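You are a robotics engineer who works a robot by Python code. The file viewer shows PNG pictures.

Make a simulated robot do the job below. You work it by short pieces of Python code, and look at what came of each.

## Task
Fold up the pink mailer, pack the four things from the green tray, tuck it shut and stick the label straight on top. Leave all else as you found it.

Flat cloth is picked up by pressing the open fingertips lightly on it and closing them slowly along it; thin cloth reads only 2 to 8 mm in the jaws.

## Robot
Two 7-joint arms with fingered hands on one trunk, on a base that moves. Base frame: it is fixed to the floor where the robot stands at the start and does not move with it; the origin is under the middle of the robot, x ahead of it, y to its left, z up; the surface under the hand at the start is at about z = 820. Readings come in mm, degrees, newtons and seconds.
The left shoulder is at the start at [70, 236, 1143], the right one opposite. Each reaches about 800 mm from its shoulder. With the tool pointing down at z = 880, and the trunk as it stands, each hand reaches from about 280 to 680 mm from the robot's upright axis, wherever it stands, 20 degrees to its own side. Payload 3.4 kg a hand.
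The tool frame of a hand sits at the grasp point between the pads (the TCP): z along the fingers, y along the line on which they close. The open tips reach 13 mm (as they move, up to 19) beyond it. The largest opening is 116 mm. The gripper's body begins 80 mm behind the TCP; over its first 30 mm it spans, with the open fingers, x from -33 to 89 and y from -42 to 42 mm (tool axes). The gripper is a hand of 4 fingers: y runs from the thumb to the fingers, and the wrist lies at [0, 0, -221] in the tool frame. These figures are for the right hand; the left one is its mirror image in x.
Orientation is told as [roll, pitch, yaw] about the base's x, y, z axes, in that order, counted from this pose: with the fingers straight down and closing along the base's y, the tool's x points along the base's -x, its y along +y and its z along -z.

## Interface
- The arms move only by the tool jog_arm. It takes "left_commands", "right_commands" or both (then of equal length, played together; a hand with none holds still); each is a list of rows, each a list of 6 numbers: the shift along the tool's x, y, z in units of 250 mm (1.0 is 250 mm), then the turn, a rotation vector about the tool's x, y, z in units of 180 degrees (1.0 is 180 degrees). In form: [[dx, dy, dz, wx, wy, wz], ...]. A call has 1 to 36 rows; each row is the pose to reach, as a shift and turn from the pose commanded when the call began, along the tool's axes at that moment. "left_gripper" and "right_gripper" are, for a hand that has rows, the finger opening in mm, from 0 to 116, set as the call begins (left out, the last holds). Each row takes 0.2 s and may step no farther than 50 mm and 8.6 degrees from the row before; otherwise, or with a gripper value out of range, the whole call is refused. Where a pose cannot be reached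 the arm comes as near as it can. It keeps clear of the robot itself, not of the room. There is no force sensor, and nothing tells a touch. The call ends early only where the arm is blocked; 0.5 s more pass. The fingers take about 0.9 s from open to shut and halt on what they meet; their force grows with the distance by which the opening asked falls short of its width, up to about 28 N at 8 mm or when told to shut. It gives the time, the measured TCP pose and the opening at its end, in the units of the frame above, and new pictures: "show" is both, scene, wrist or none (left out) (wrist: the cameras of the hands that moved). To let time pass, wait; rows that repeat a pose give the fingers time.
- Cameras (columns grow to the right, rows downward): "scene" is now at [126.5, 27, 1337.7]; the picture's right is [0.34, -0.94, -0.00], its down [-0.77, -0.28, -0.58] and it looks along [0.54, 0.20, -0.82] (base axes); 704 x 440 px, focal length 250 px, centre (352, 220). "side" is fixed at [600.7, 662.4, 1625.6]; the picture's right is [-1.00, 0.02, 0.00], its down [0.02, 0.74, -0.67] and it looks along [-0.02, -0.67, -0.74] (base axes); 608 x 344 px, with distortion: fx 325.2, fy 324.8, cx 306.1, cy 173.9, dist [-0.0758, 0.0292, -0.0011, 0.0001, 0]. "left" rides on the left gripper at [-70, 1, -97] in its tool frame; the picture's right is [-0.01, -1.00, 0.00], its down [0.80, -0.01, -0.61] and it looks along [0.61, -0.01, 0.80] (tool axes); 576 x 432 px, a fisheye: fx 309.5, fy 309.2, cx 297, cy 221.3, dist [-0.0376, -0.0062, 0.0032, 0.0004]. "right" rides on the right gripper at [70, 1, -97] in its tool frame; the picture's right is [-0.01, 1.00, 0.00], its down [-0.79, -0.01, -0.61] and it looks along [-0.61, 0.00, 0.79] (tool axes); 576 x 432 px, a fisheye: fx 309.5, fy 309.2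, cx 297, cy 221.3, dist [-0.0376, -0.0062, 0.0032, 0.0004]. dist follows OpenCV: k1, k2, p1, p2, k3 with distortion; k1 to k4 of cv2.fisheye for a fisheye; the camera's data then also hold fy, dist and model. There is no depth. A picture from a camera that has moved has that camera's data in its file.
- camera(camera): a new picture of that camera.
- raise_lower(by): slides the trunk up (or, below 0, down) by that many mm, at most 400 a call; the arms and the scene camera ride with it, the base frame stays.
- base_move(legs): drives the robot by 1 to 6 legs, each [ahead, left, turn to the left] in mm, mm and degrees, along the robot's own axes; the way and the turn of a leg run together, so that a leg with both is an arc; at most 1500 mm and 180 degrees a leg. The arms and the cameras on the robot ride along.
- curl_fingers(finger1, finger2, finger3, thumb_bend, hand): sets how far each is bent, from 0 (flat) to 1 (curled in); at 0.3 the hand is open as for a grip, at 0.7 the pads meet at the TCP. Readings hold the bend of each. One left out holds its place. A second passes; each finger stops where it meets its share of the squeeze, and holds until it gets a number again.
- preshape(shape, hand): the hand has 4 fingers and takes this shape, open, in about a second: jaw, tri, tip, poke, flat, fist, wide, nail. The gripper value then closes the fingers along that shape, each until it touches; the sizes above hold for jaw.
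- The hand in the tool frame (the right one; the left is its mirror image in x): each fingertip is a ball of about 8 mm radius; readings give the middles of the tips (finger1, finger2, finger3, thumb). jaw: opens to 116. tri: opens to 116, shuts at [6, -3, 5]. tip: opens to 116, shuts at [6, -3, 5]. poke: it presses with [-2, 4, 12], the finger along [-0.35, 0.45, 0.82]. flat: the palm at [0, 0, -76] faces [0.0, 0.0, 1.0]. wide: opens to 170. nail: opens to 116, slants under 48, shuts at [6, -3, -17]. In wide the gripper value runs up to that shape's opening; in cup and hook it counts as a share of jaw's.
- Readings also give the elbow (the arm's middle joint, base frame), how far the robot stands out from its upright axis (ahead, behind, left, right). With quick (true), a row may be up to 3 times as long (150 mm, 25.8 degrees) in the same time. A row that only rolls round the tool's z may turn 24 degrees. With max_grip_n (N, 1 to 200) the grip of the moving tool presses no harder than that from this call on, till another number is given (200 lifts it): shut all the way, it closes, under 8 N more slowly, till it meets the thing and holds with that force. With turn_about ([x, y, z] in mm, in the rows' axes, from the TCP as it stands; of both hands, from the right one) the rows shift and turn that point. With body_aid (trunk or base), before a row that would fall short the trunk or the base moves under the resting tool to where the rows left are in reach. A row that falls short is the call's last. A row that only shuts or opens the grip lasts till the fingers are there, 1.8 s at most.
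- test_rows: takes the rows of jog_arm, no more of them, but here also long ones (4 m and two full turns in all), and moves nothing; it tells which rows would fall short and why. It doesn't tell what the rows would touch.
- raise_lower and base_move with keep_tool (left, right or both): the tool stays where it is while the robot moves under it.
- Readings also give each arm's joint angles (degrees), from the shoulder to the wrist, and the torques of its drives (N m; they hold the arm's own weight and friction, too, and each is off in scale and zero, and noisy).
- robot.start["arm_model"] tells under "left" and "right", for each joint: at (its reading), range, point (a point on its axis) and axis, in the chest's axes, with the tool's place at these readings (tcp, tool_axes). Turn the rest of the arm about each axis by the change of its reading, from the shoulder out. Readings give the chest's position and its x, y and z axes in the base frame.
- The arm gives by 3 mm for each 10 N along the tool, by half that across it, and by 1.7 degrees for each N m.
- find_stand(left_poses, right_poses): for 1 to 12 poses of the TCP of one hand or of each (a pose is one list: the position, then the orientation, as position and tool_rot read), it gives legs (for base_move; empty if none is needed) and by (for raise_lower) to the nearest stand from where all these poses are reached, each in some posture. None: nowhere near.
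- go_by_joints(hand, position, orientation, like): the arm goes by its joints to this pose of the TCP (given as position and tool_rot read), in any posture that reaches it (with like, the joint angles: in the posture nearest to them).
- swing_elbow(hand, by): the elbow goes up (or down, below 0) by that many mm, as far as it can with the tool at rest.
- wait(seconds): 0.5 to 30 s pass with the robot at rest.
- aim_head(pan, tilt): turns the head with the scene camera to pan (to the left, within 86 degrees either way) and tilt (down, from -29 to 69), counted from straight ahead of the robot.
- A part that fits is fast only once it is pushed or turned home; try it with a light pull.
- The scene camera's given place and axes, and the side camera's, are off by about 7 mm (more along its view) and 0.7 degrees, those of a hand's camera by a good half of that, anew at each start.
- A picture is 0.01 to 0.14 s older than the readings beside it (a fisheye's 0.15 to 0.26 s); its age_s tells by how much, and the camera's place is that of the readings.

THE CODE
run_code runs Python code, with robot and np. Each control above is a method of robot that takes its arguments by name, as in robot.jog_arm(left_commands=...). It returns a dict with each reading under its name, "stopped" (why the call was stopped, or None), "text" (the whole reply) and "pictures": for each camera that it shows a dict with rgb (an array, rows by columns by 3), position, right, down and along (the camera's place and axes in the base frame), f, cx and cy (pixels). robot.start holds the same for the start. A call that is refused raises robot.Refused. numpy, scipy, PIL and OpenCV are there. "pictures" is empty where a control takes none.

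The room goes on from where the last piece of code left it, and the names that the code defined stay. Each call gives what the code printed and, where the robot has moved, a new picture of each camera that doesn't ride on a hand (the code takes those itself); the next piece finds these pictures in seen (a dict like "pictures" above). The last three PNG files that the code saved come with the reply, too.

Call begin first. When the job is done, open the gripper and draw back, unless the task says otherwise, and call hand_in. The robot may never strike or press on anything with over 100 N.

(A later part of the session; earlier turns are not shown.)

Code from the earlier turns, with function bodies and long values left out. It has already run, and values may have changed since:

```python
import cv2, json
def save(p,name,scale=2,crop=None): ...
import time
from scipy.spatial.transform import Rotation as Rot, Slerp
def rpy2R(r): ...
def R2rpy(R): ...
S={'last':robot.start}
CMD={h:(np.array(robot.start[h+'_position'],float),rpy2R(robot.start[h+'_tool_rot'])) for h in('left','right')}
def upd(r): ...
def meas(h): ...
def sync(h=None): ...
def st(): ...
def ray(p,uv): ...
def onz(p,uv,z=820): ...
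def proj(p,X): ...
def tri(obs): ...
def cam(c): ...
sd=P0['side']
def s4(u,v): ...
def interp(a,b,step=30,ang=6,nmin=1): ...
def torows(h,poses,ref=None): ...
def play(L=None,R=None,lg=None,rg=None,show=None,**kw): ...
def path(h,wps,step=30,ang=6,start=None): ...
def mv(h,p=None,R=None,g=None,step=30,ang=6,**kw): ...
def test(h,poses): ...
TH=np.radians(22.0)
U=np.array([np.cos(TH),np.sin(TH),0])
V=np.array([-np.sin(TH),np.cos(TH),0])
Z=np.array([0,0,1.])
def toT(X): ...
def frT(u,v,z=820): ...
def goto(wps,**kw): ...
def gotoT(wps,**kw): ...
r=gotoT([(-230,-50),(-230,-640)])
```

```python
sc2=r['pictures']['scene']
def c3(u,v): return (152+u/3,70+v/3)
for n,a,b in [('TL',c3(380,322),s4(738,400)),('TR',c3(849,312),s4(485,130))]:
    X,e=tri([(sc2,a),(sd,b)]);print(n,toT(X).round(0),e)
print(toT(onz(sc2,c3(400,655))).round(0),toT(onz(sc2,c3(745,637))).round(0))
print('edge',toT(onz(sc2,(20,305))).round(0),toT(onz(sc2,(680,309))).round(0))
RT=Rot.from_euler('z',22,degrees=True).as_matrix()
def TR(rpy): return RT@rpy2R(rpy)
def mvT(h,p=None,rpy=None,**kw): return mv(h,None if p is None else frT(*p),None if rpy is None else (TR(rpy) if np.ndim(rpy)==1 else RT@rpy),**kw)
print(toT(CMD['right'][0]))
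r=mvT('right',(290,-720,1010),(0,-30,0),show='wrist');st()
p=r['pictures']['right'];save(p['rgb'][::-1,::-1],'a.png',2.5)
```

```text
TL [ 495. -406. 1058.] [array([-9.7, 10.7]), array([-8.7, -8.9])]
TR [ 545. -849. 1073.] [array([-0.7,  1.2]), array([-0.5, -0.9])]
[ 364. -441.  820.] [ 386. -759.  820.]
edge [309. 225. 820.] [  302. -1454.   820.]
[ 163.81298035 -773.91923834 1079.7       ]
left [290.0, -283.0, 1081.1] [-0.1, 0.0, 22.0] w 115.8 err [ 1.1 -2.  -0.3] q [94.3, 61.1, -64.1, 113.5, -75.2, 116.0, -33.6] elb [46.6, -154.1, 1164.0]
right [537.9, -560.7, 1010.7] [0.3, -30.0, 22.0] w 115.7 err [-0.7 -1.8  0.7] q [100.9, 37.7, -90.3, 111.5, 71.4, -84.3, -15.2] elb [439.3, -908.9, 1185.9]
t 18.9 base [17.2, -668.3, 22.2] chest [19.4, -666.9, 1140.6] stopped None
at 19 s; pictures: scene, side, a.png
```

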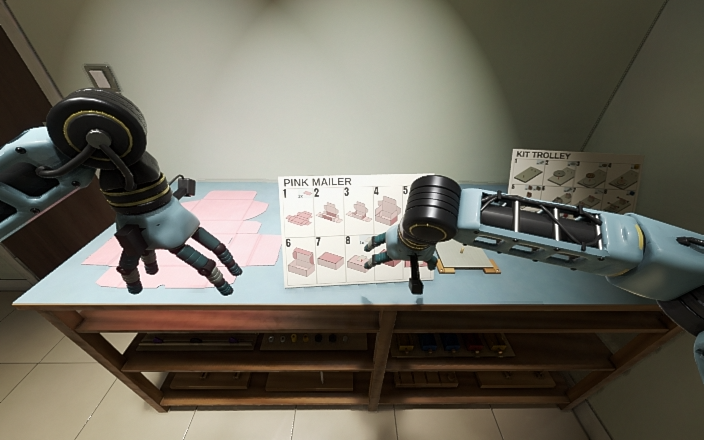

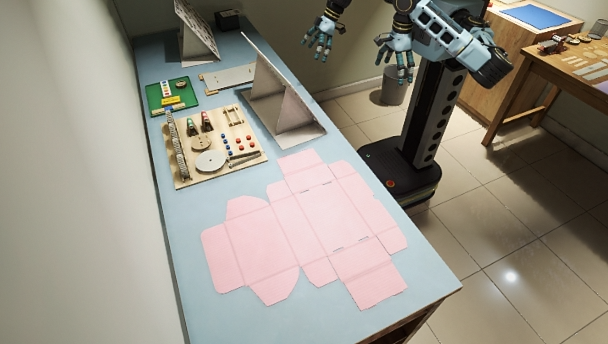

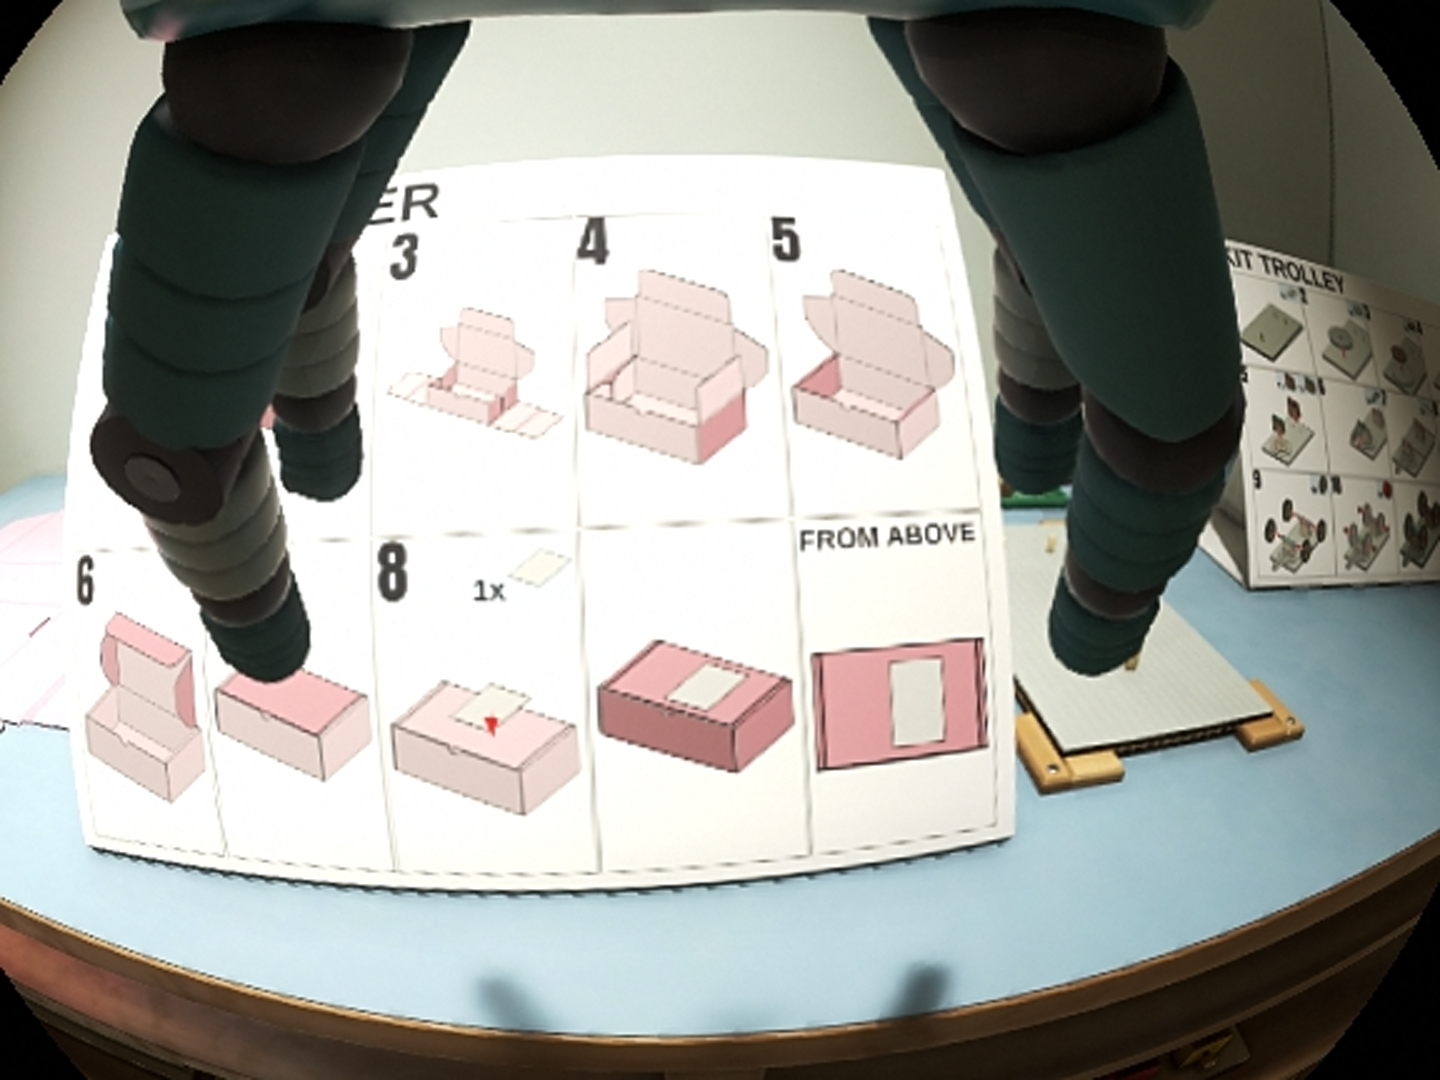

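```python
CARD=[]
r=mvT('right',(385,-770,985),(0,-30,0),show='wrist');p=r['pictures']['right'];CARD.append(p);save(p['rgb'][::-1,::-1],'a.png',2.5)
r=mvT('right',(410,-700,1060),(0,-30,0),show='wrist');p=r['pictures']['right'];CARD.append(p);save(p['rgb'][::-1,::-1],'b.png',2.5)
r=mvT('right',(400,-560,1060),(0,-30,0),show='wrist');p=r['pictures']['right'];CARD.append(p);save(p['rgb'][::-1,::-1],'c.png',2.5)
st()
```

```text
left [290.1, -282.7, 1080.9] [0.0, 0.0, 22.0] w 115.8 err [ 1.2 -1.7 -0.5] q [94.2, 61.0, -64.2, 113.7, -75.2, 115.9, -33.5] elb [47.8, -157.1, 1166.2]
right [580.0, -369.4, 1060.3] [0.2, -29.9, 21.9] w 115.7 err [-0.7 -0.   0.3] q [102.6, -8.1, -87.0, 47.0, 73.7, -82.0, -34.1] elb [387.3, -699.0, 1200.7]
t 23.3 base [17.2, -668.3, 22.2] chest [19.1, -666.1, 1141.2] stopped None
at 23 s; pictures: scene, side, a.png, b.png, c.png
```

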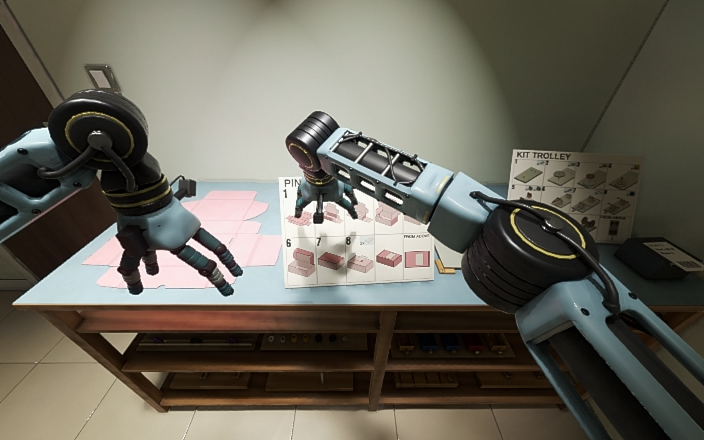

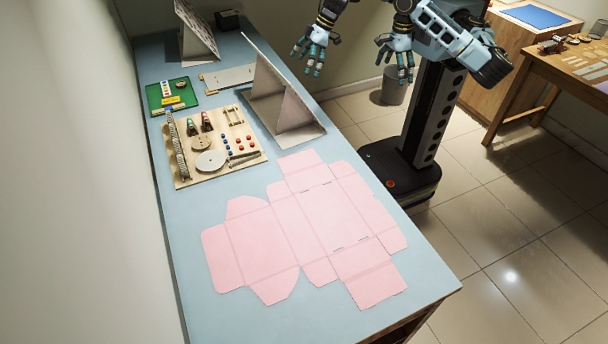

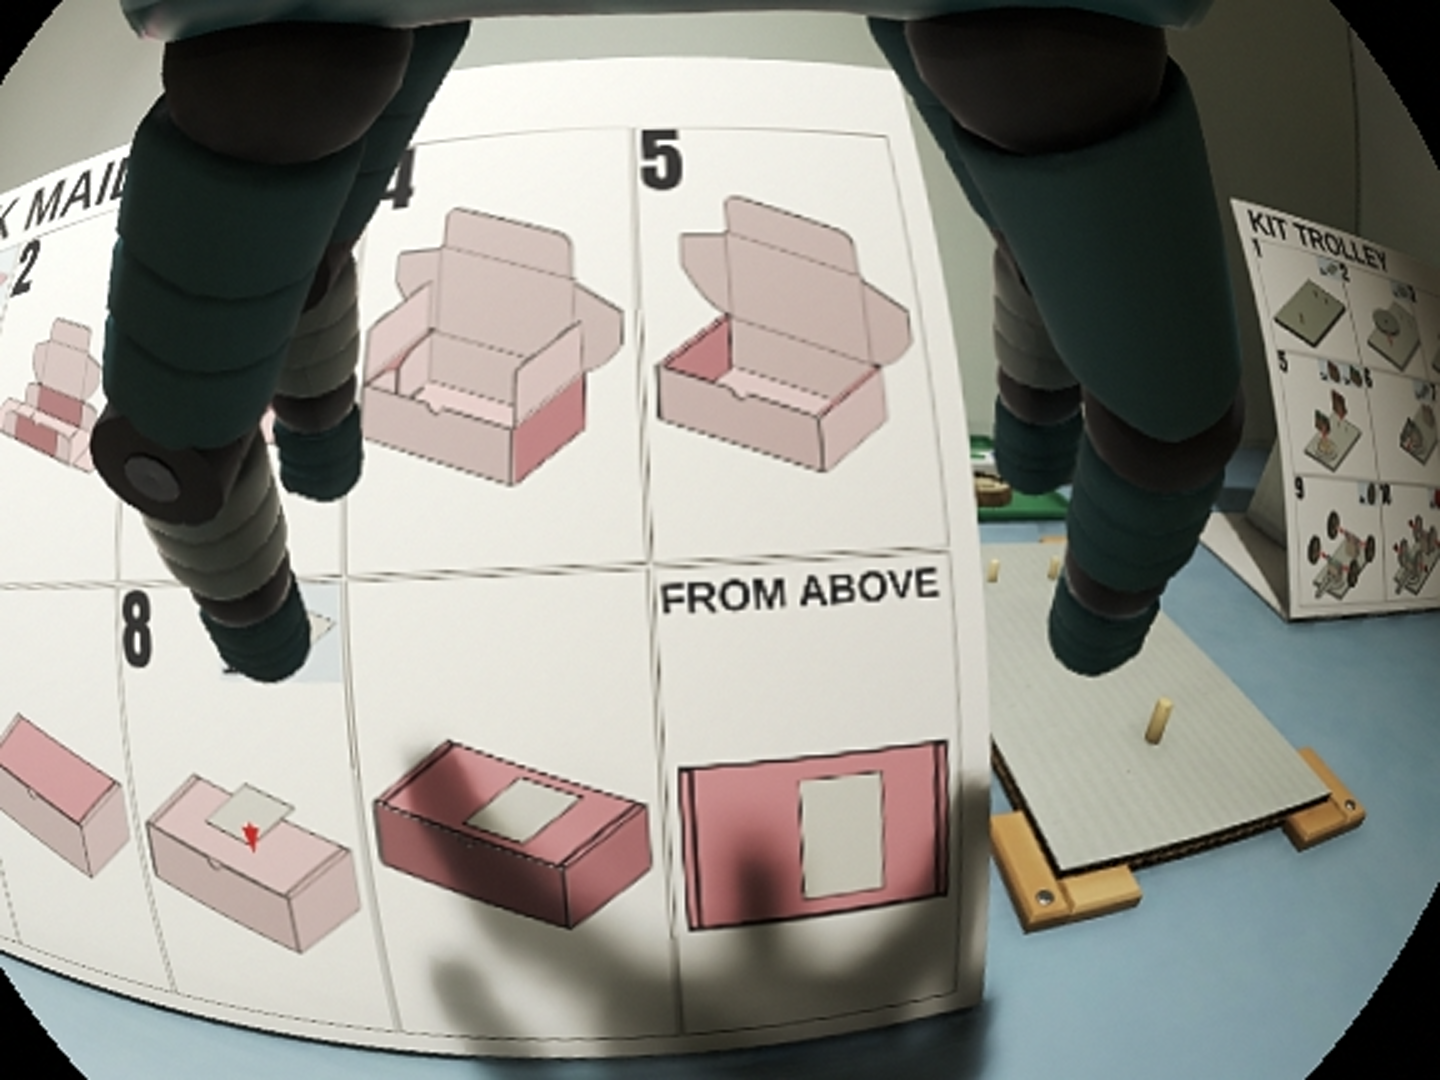

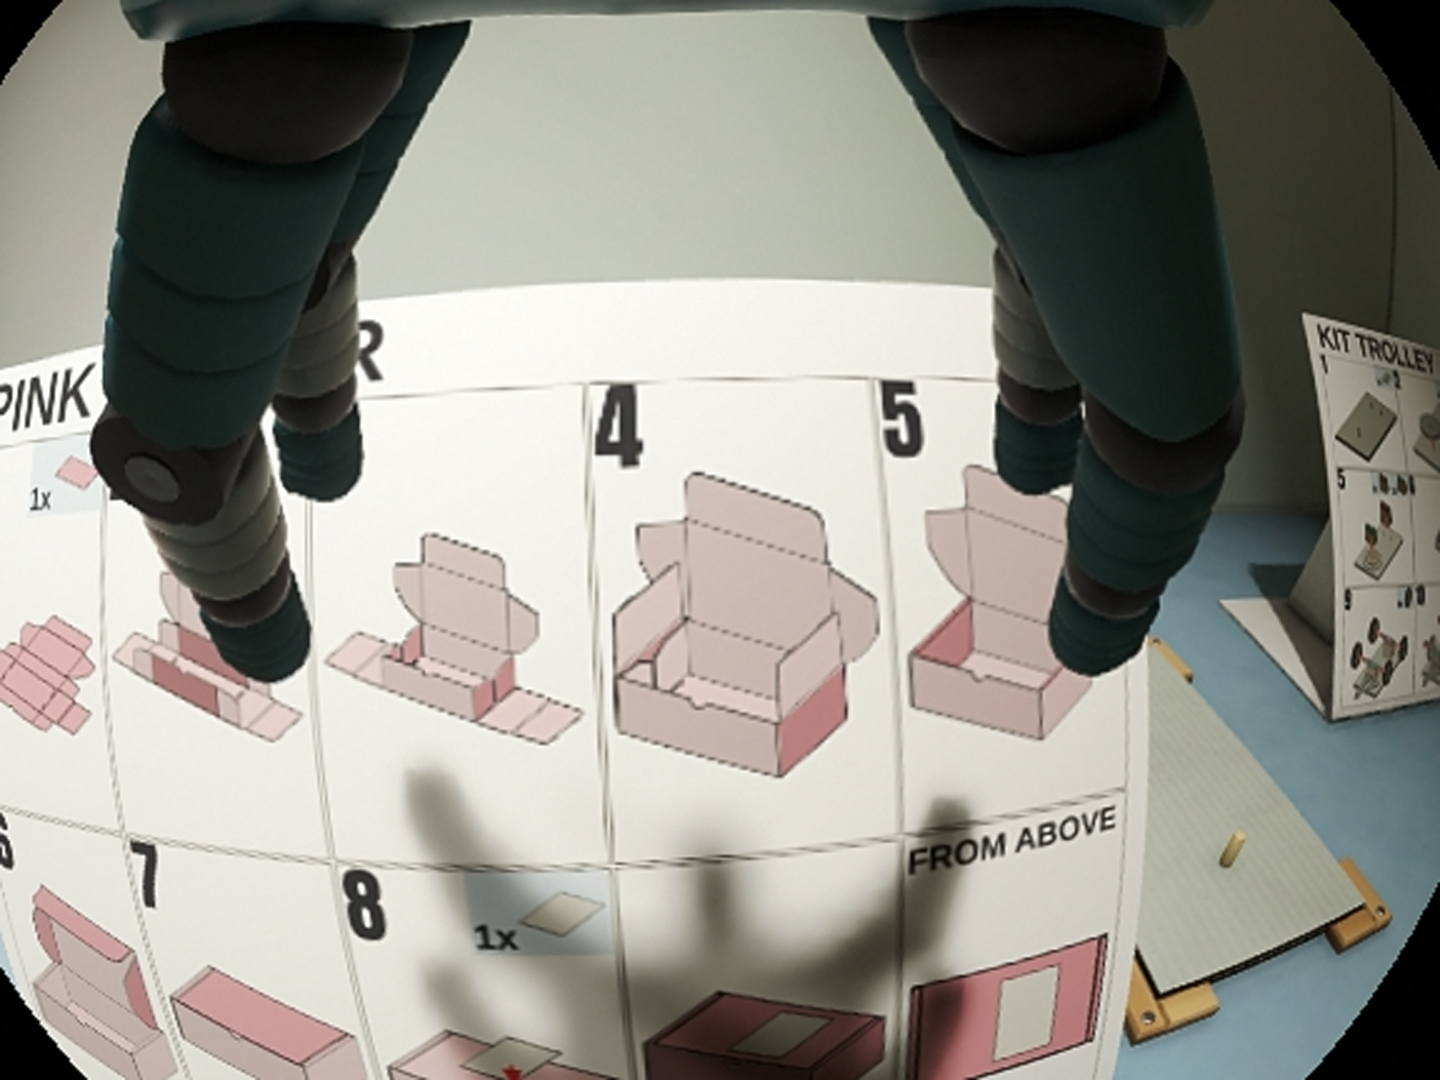

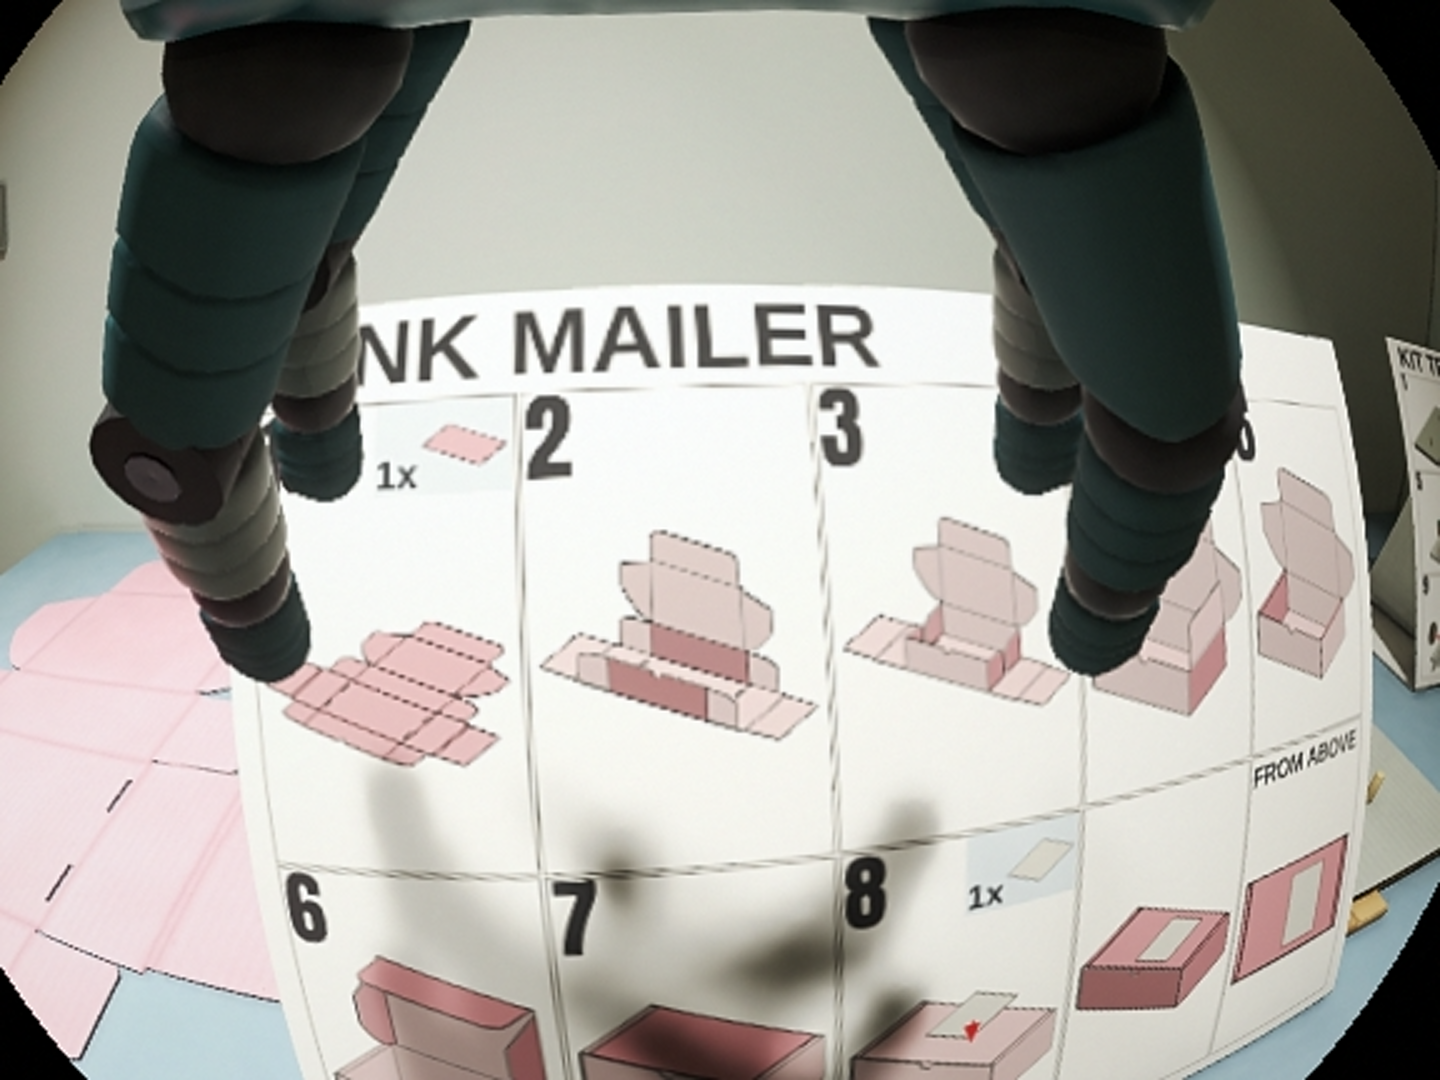

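```python
r=mvT('right',(200,-850,1100),(0,-20,0))
r=upd(robot.raise_lower(by=200));sync()
r=gotoT([(-230,-1000),(-80,-1000)])
r=upd(robot.aim_head(pan=0,tilt=45))
st();sc3=r['pictures']['scene'];save(sc3,'a.png',2)
```

```text
left [573.5, -573.8, 1281.1] [0.0, 0.1, 22.0] w 115.8 err [ 1.8  1.  -0.6] q [93.3, 61.2, -63.6, 113.9, -75.7, 115.8, -33.7] elb [331.7, -444.7, 1369.2]
right [787.9, -1004.2, 1296.3] [0.0, -20.0, 21.8] w 115.7 err [ 1.6  1.4 -2.3] q [107.8, 63.2, -77.0, 122.2, 95.0, -99.7, -30.7] elb [666.3, -1313.8, 1393.5]
t 35.0 base [297.1, -957.7, 21.9] chest [302.0, -957.6, 1344.3] stopped None
at 35 s; pictures: scene, side, a.png
```

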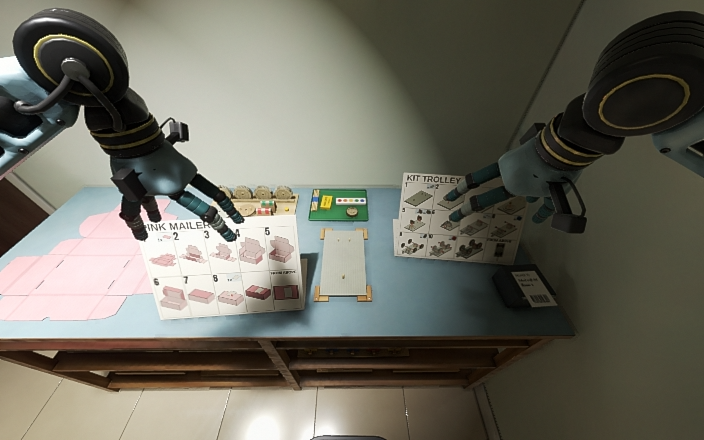

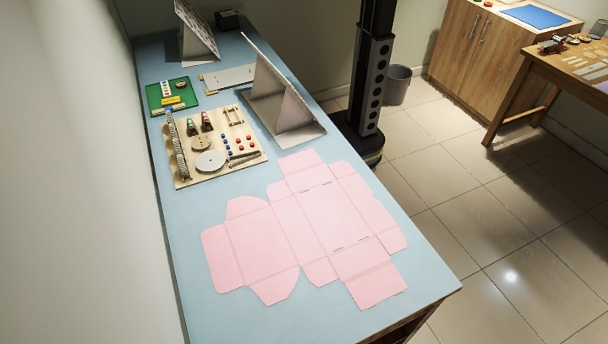

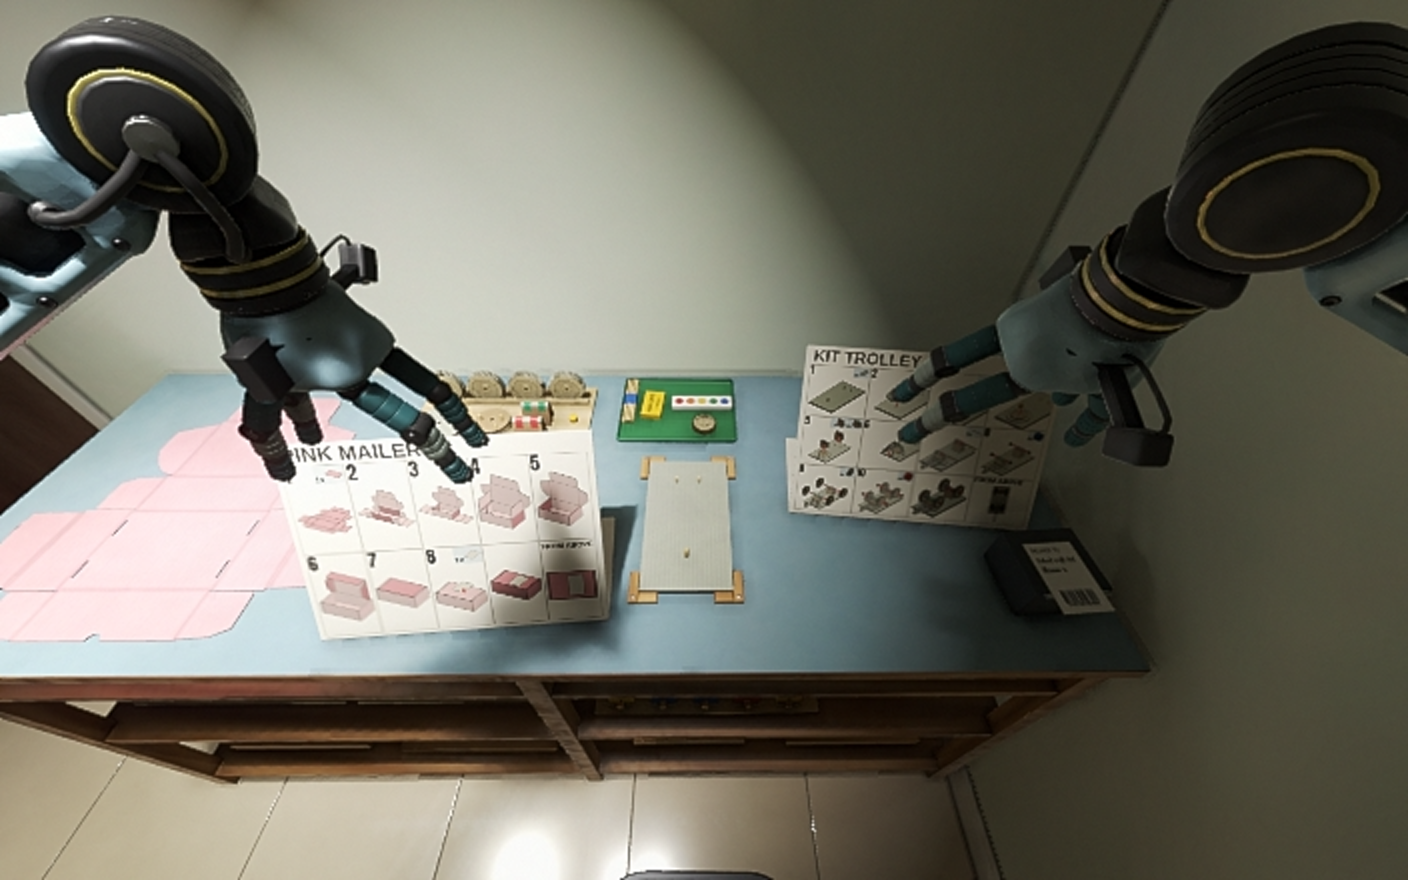

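```python
r=gotoT([(-230,-1000),(-230,-100),(-60,-100)])
r=upd(robot.aim_head(pan=0,tilt=55))
st();sc4=r['pictures']['scene'];save(sc4,'a.png',2)
```

```text
left [236.8, 285.9, 1281.3] [0.0, 0.1, 23.1] w 115.8 err [-3.3 -0.3  1.9] q [93.3, 61.2, -63.6, 113.8, -75.7, 115.8, -33.7] elb [-6.0, 409.0, 1365.9]
right [458.9, -140.3, 1297.8] [0.1, -20.0, 22.9] w 115.7 err [-2.8 -1.7  0.9] q [107.8, 63.2, -77.1, 122.1, 94.9, -99.6, -30.7] elb [347.2, -452.8, 1392.1]
t 44.0 base [-31.9, -103.1, 23.1] chest [-28.4, -102.1, 1343.4] stopped None
at 44 s; pictures: scene, side, a.png
```

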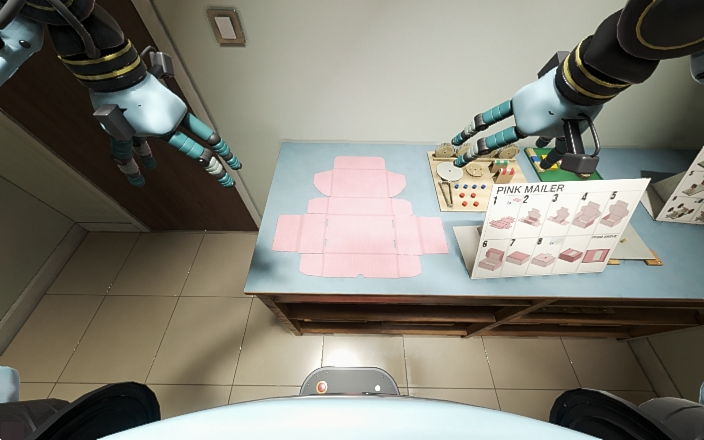

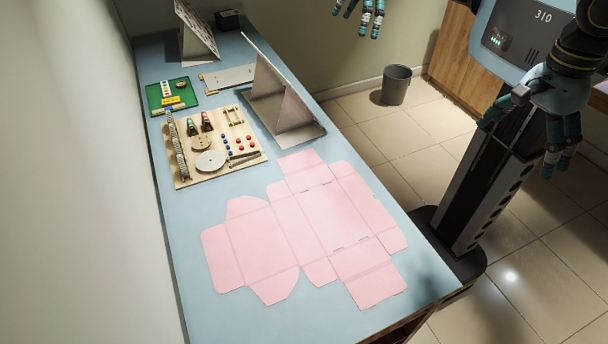

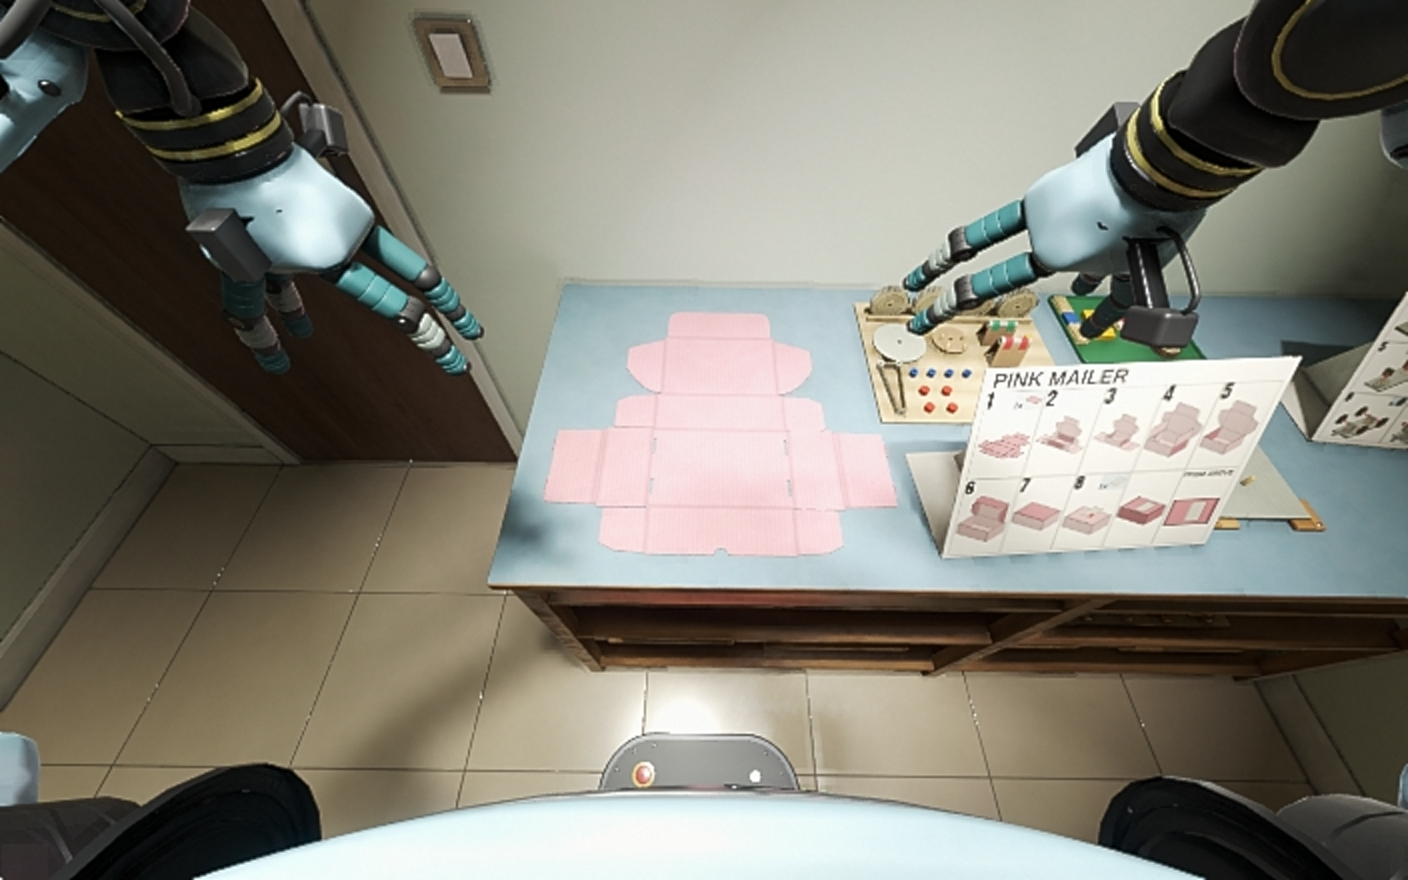

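```python
def ortho(p,ur=(280,980),vr=(-450,250),z=822,s=1.5,grid=True):
    us=np.arange(ur[1],ur[0],-1/s);vs=np.arange(vr[1],vr[0],-1/s)
    uu,vv=np.meshgrid(us,vs,indexing='ij')
    X=uu[...,None]*U+vv[...,None]*V+z*Z
    m=proj(p,X.reshape(-1,3)).reshape(*uu.shape,2).astype(np.float32)
    im=cv2.remap(np.ascontiguousarray(p['rgb']),m[...,0],m[...,1],cv2.INTER_CUBIC)
    if grid:
        g=50 if s<4 else 10
        for u in range(int(np.ceil(ur[0]/g))*g,int(ur[1]),g):
            y=int(round((ur[1]-u)*s));cv2.line(im,(0,y),(10,y),(255,0,0),1);cv2.putText(im,str(u),(12,y+4),0,0.4,(0,0,200),1)
            for v in range(int(np.ceil(vr[0]/g))*g,int(vr[1]),g):
                x=int(round((vr[1]-v)*s));cv2.circle(im,(x,y),1,(0,0,255),-1)
        for v in range(int(np.ceil(vr[0]/g))*g,int(vr[1]),g):
            x=int(round((vr[1]-v)*s));cv2.line(im,(x,0),(x,10),(255,0,0),1);cv2.putText(im,str(v),(x-14,22),0,0.4,(0,0,200),1)
    return im
r=upd(robot.raise_lower(by=-130));sync()
r=play(L=path('left',[(frT(380,160,1080),TR((0,0,0)))]),R=path('right',[(frT(400,-250,1150),TR((0,0,0))),(frT(520,-105,1030),TR((0,25,0)))]),show='both');st()
PR1=r['pictures']['right']
save(PR1['rgb'][::-1,::-1],'a.png',2)
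save(ortho(PR1),'b.png',1)
```

```text
left [292.4, 292.9, 1080.9] [0.0, 0.1, 22.2] w 115.8 err [0.  2.2 0.9] q [92.6, 56.5, -76.9, 107.1, -84.1, 104.2, -39.5] elb [20.4, 405.9, 1226.0]
right [507.0, 49.7, 1062.5] [0.1, 18.8, 21.7] w 115.7 err [-14.5 -47.7  32.5] q [98.1, -8.4, -100.3, 15.6, 111.5, -111.3, -63.0] elb [343.5, -125.3, 1244.2]
t 49.2 base [-31.9, -103.1, 23.0] chest [-27.1, -100.8, 1210.8] stopped None
at 49 s; pictures: scene, side, a.png, b.png
```

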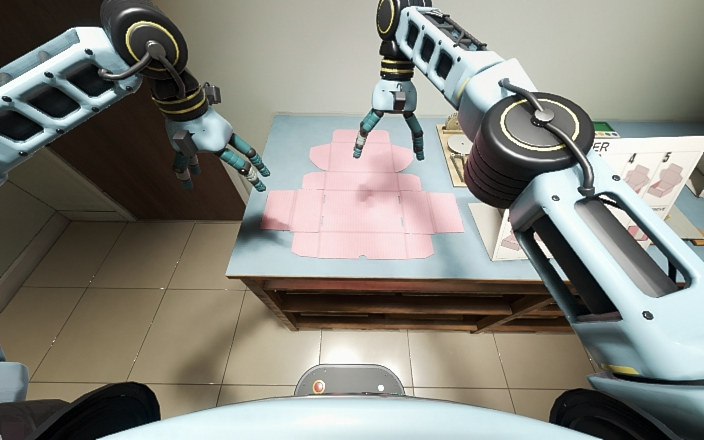

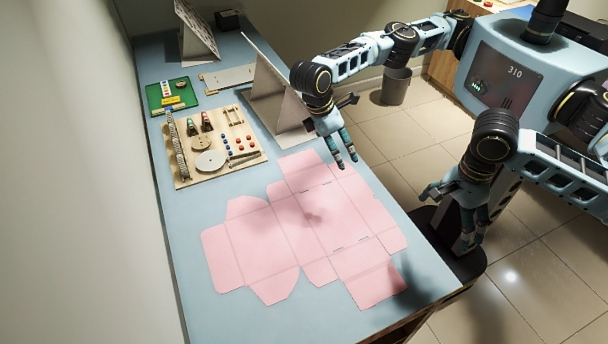

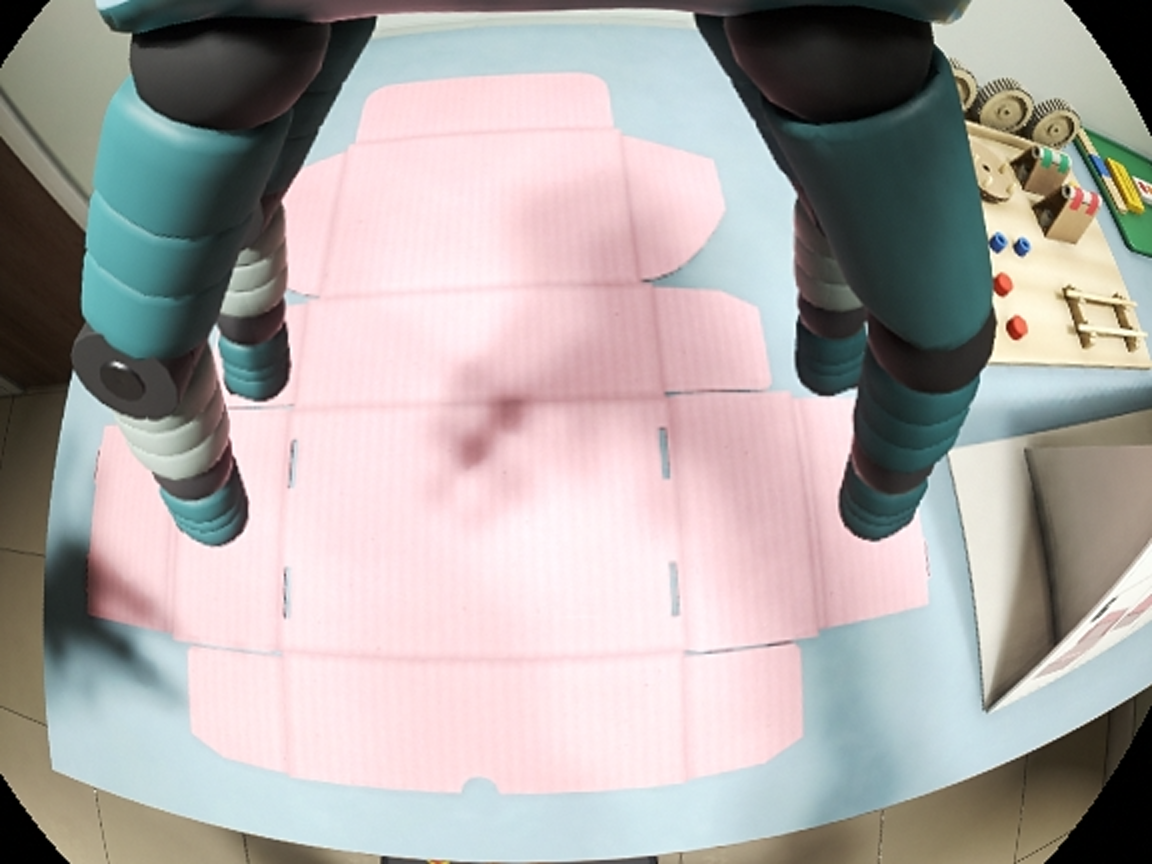

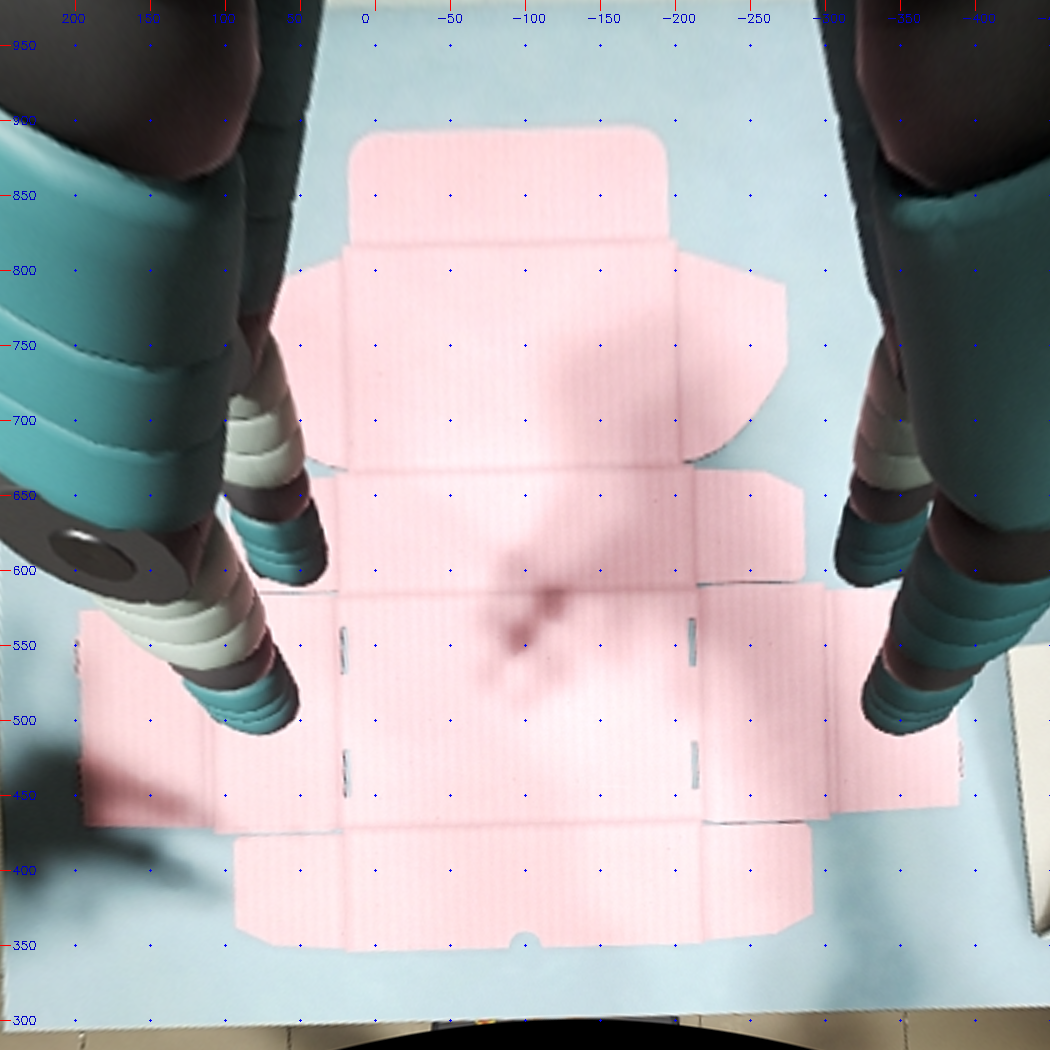

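```python
print(r['text'])
print([k for k in r.keys()])
AM=robot.start['arm_model']
def fk(h,q,full=False):
    m=AM[h];T=np.eye(4);pts=[];axs=[]
    for i in range(7):
        a=np.array(m['axis'][i]);a=a/np.linalg.norm(a);c=np.array(m['point'][i])
        pts.append(T[:3,:3]@c+T[:3,3]);axs.append(T[:3,:3]@a)
        Rr=Rot.from_rotvec(a*np.radians(q[i]-m['at'][i])).as_matrix()
        Ti=np.eye(4);Ti[:3,:3]=Rr;Ti[:3,3]=c-Rr@c;T=T@Ti
    p=T[:3,:3]@np.array(m['tcp'])+T[:3,3];R=T[:3,:3]@np.array(m['tool_axes']).T
    return (p,R,np.array(pts),np.array(axs)) if full else (p,R)
def chest():
    r=S['last'];return np.array(r['chest position']),np.array(r['chest axes']).T
for h in('left','right'):
    c,Rc=chest();p,R=fk(h,r[h+'_joint angles']);print(c+Rc@p,r[h+'_position'],R2rpy(Rc@R))
m=AM['right'];P=np.array(m['point']);print(np.linalg.norm(np.diff(P,axis=0),axis=1),np.linalg.norm(P[5]-P[3]),np.linalg.norm(P[3]-P[1]))
```

```text
time: 49.2
left_position: [292.4, 292.9, 1080.9]
left_tool_rot: [0.0, 0.1, 22.2]
left_gripper_width: 115.8
left_shape: jaw
left_bend: [0.3, 0.3, 0.3, 0.3]
left_fingertips: [[-19.6, 65.4, 4.8], [18.6, 65.9, 5.5], [18.2, -65.9, 5.1], [-18.5, -65.4, 5.2]]
left_joint angles: [92.6, 56.5, -76.9, 107.1, -84.1, 104.2, -39.5]
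left_joint torques: [11.36, 0.47, 6.01, -0.78, 0.05, -0.12, 0.13]
left_elbow: [20.4, 405.9, 1226.0]
right_position: [507.0, 49.7, 1062.5]
right_tool_rot: [0.1, 18.8, 21.7]
right_gripper_width: 115.7
right_shape: jaw
right_bend: [0.3, 0.3, 0.3, 0.3]
right_fingertips: [[19.3, 65.8, 5.6], [-19.5, 66.0, 5.2], [-18.7, -66.3, 4.9], [19.6, -66.4, 5.4]]
right_joint angles: [98.1, -8.4, -100.3, 15.6, 111.5, -111.3, -63.0]
right_joint torques: [16.04, -0.37, 1.01, -1.5, -0.06, 0.05, 0.15]
right_elbow: [343.5, -125.3, 1244.2]
right hand out of reach, approached as far as the arm can: row 10 (row 10: the arm is stretched; short by 4.0 mm and 0.0 degrees)
left joints allow a turn about the tool's z of: [130.0, -210.0]
right joints allow a turn about the tool's z of: [240.0, -110.0]
trunk travel left (down, up): [-720.0, 220.0]
robot x, y, heading: [-31.9, -103.1, 23.0]
stands out: [682.0, 263.0, 519.0, 295.0]
chest position: [-27.1, -100.8, 1210.8]
chest axes: [[0.9202, 0.3915, -0.0034], [-0.3915, 0.9202, -0.0009], [0.0028, 0.0021, 1.0]]
head pan, tilt: [0.0, 55.0]
['stopped', 'text', 'time', 'left_position', 'left_tool_rot', 'left_gripper_width', 'left_shape', 'left_bend', 'left_fingertips', 'left_joint angles', 'left_joint torques', 'left_elbow', 'right_position', 'right_tool_rot', 'right_gripper_width', 'right_shape', 'right_bend', 'right_fingertips', 'right_joint angles', 'right_joint torques', 'right_elbow', 'right hand out of reach, approached as far as the arm can', "left joints allow a turn about the tool's z of", "right joints allow a turn about the tool's z of", 'trunk travel left (down, up)', 'robot x, y, heading', 'stands out', 'chest position', 'chest axes', 'head pan, tilt', 'pictures']
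[ 290.30415084  291.02637385 1080.66184646] [292.4, 292.9, 1080.9] [ 9.11396010e-02 -1.70379421e-02  2.20562038e+01]
[ 505.42940447   48.48784788 1064.33792401] [507.0, 49.7, 1062.5] [-1.10358291e-02  1.85151173e+01  2.17431083e+01]
[ 66.90007474  82.11613727 193.50981887 101.27576215 206.47413882
  55.00036364] 304.9605056396647 274.9875815377851
at 49 s; pictures: none, as the robot has not moved
```

```python
sync()
TH=np.radians(23.2)
U=np.array([np.cos(TH),np.sin(TH),0]);V=np.array([-np.sin(TH),np.cos(TH),0])
RT=Rot.from_euler('z',23.2,degrees=True).as_matrix()
def gotoT(wps,hd=0,**kw): return goto([(*frT(w[0],w[1])[:2],23.2+(w[2] if len(w)>2 else hd)) for w in wps],**kw)
t=robot.test_rows(right_commands=torows('right',path('right',[(frT(450,-200,1000),TR((0,0,0)))])))
print(t.keys());print(t['text'])
t=robot.test_rows(right_commands=torows('right',path('right',[(frT(750,-200,1000),TR((0,0,0)))])))
print(t.keys());print(t['text']);print(t)
print(toT([*S['last']['robot x, y, heading'][:2],0]))
```

```text
dict_keys(['stopped', 'text', 'every row is in reach', 'right fingertips at the last pose, as now bent (base frame)', 'pictures'])
every row is in reach
right fingertips at the last pose, as now bent (base frame): [[448.0, 47.0, 993.0], [483.0, 62.0, 993.0], [535.0, -60.0, 994.0], [500.0, -75.0, 993.0]]
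dict_keys(['stopped', 'text', 'right hand would fall short', 'right fingertips at the last pose, as now bent (base frame)', 'pictures'])
right hand would fall short: row 1, 2, 3, 4, 5, 6, 7, 8, 9, 10 (row 1: the arm is stretched; short by 27.0 mm and 2.0 degrees; no clear posture reaches the last pose from here; it does with the base 300.0 mm ahead and 0.0 to the left; with body_aid the robot looks for a place from which the rows are in reach)
right fingertips at the last pose, as now bent (base frame): [[724.0, 165.0, 995.0], [759.0, 180.0, 995.0], [811.0, 59.0, 996.0], [776.0, 44.0, 995.0]]
{'stopped': None, 'text': 'right hand would fall short: row 1, 2, 3, 4, 5, 6, 7, 8, 9, 10 (row 1: the arm is stretched; short by 27.0 mm and 2.0 degrees; no clear posture reaches the last pose from here; it does with the base 300.0 mm ahead and 0.0 to the left; with body_aid the robot looks for a place from which the rows are in reach)\nright fingertips at the last pose, as now bent (base frame): [[724.0, 165.0, 995.0], [759.0, 180.0, 995.0], [811.0, 59.0, 996.0], [776.0, 44.0, 995.0]]', 'right hand would fall short': 'row 1, 2, 3, 4, 5, 6, 7, 8, 9, 10 (row 1: the arm is stretched; short by 27.0 mm and 2.0 degrees; no clear posture reaches the last pose from here; it does with the base 300.0 mm ahead and 0.0 to the left; with body_aid the robot looks for a place from which the rows are in reach)', 'right fingertips at the last pose, as now bent (base frame)': [[724.0, 165.0, 995.0], [759.0, 180.0, 995.0], [811.0, 59.0, 996.0], [776.0, 44.0, 995.0]], 'pictures': {}}
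[-69.9358282  -82.19610656   0.        ]
at 49 s; pictures: scene, side
```

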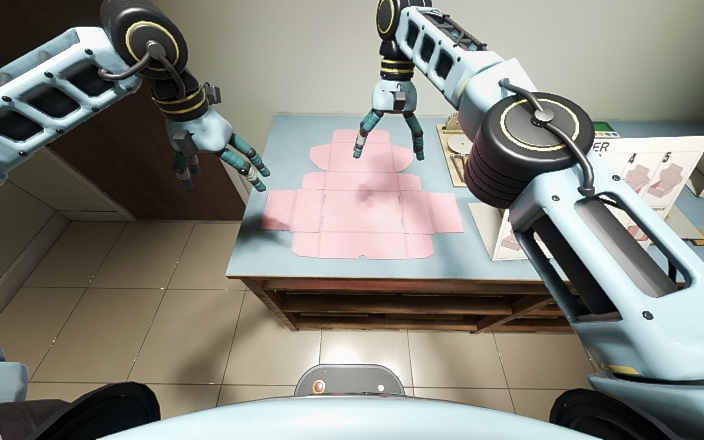

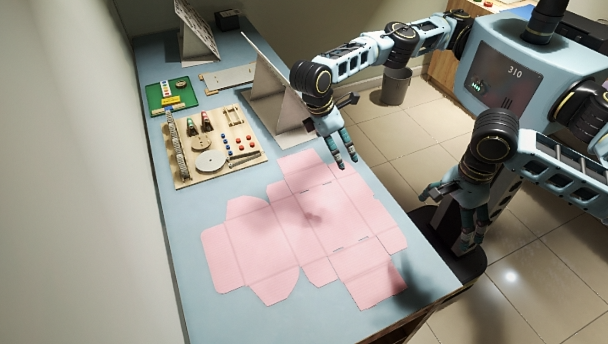

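```python
def _tips(h,row):
    t=robot.test_rows(**{h+'_commands':[row]})
    return np.array(t[h+' fingertips at the last pose, as now bent (base frame)'],float).mean(0)
def sync(h=None):
    for k in ([h] if h else ['left','right']):
        c=_tips(k,[0,0,0,0,0,0]);x=_tips(k,[4,0,0,0,0,0])-c;z=_tips(k,[0,0,4,0,0,0])-c
        z/=np.linalg.norm(z);x-=z*(x@z);x/=np.linalg.norm(x);R=np.stack([x,np.cross(z,x),z],1)
        CMD[k]=(c-R@np.array(S['last'][k+'_fingertips']).mean(0),R)
KNOWN=set(robot.start.keys())|{"left joints allow a turn about the tool's z of","right joints allow a turn about the tool's z of"}
def extra(r): return {k:v for k,v in r.items() if k not in KNOWN}
class Short(Exception):pass
def play(L=None,R=None,lg=None,rg=None,show=None,check=True,**kw):
    if L is None and lg is not None: L=[CMD['left']]
    if R is None and rg is not None: R=[CMD['right']]
    n=max(len(L or []),len(R or []))
    if L: L=L+[L[-1]]*(n-len(L))
    if R: R=R+[R[-1]]*(n-len(R))
    for i in range(0,n,36):
        a={}
        if L: a['left_commands']=torows('left',L[i:i+36])
        if R: a['right_commands']=torows('right',R[i:i+36])
        if check:
            t=robot.test_rows(**a)
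            if 'every row is in reach' not in t: raise Short('chunk %d: '%i+' | '.join(l for l in t['text'].split('\n') if 'fingertips at' not in l))
        a.update(kw)
        if i==0:
            if lg is not None:a['left_gripper']=float(lg)
            if rg is not None:a['right_gripper']=float(rg)
        if show and i+36>=n:a['show']=show
        r=upd(robot.jog_arm(**a))
        if L: CMD['left']=L[i:i+36][-1]
        if R: CMD['right']=R[i:i+36][-1]
        e=extra(r)
        if r['stopped'] or e:
            print('NOTE',r['stopped'],e)
            if r['stopped'] or any('reach' in k for k in e):
                sync(); raise Short('stopped')
    return r
def Trpy(R): return R2rpy(RT.T@R).round(1)
def st():
    r=S['last']
    for h in('left','right'):
        p,R=meas(h)
        print(h,toT(p).round(1),Trpy(R),r[h+'_shape'],r[h+'_gripper_width'],'err',np.round(toT(p-CMD[h][0]),1),'q',np.round(r[h+'_joint angles']).astype(int),'elb',toT(r[h+'_elbow']).round())
    b=r['robot x, y, heading']
    print('t',r['time'],'base',toT([b[0],b[1],0]).round()[:2],round(b[2]-23.2,1),'chest z',r['chest position'][2])
def tips(h):
    p,R=meas(h);return toT(p+np.array(S['last'][h+'_fingertips'])@R.T)
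t0=time.time();sync();print(time.time()-t0);st()
mvT('right',(420,-200,1060),(0,0,0))
r=gotoT([(0,-88)]);st()
```

```text
3.735459327697754
left [ 384.1  154.  1080.9] [ 0.   0.1 -1. ] jaw 115.8 err [0.8 2.7 0.7] q [ 93  56 -77 107 -84 104 -40] elb [ 179.  365. 1226.]
right [ 485.6 -154.  1062.5] [ 0.1 18.8 -1.5] jaw 115.7 err [ 1.1 -0.9  1.6] q [  98   -8 -100   16  112 -111  -63] elb [ 266. -250. 1244.]
t 49.2 base [-70. -82.] -0.2 chest z 1210.8
left [ 454.7  148.  1079.7] [ 0.1  0.4 -1. ] jaw 115.8 err [ 2.  -0.1  0. ] q [ 93  56 -77 107 -84 104 -40] elb [ 243.  361. 1224.]
right [ 490.5 -206.2 1058.3] [-0.2  0.6  0.2] jaw 115.7 err [ 1.1 -0.  -1.2] q [106  33 -98  93 104 -90 -31] elb [ 307. -453. 1278.]
t 52.4 base [  1. -90.] 0.0 chest z 1212.0
at 52 s; pictures: scene, side
```

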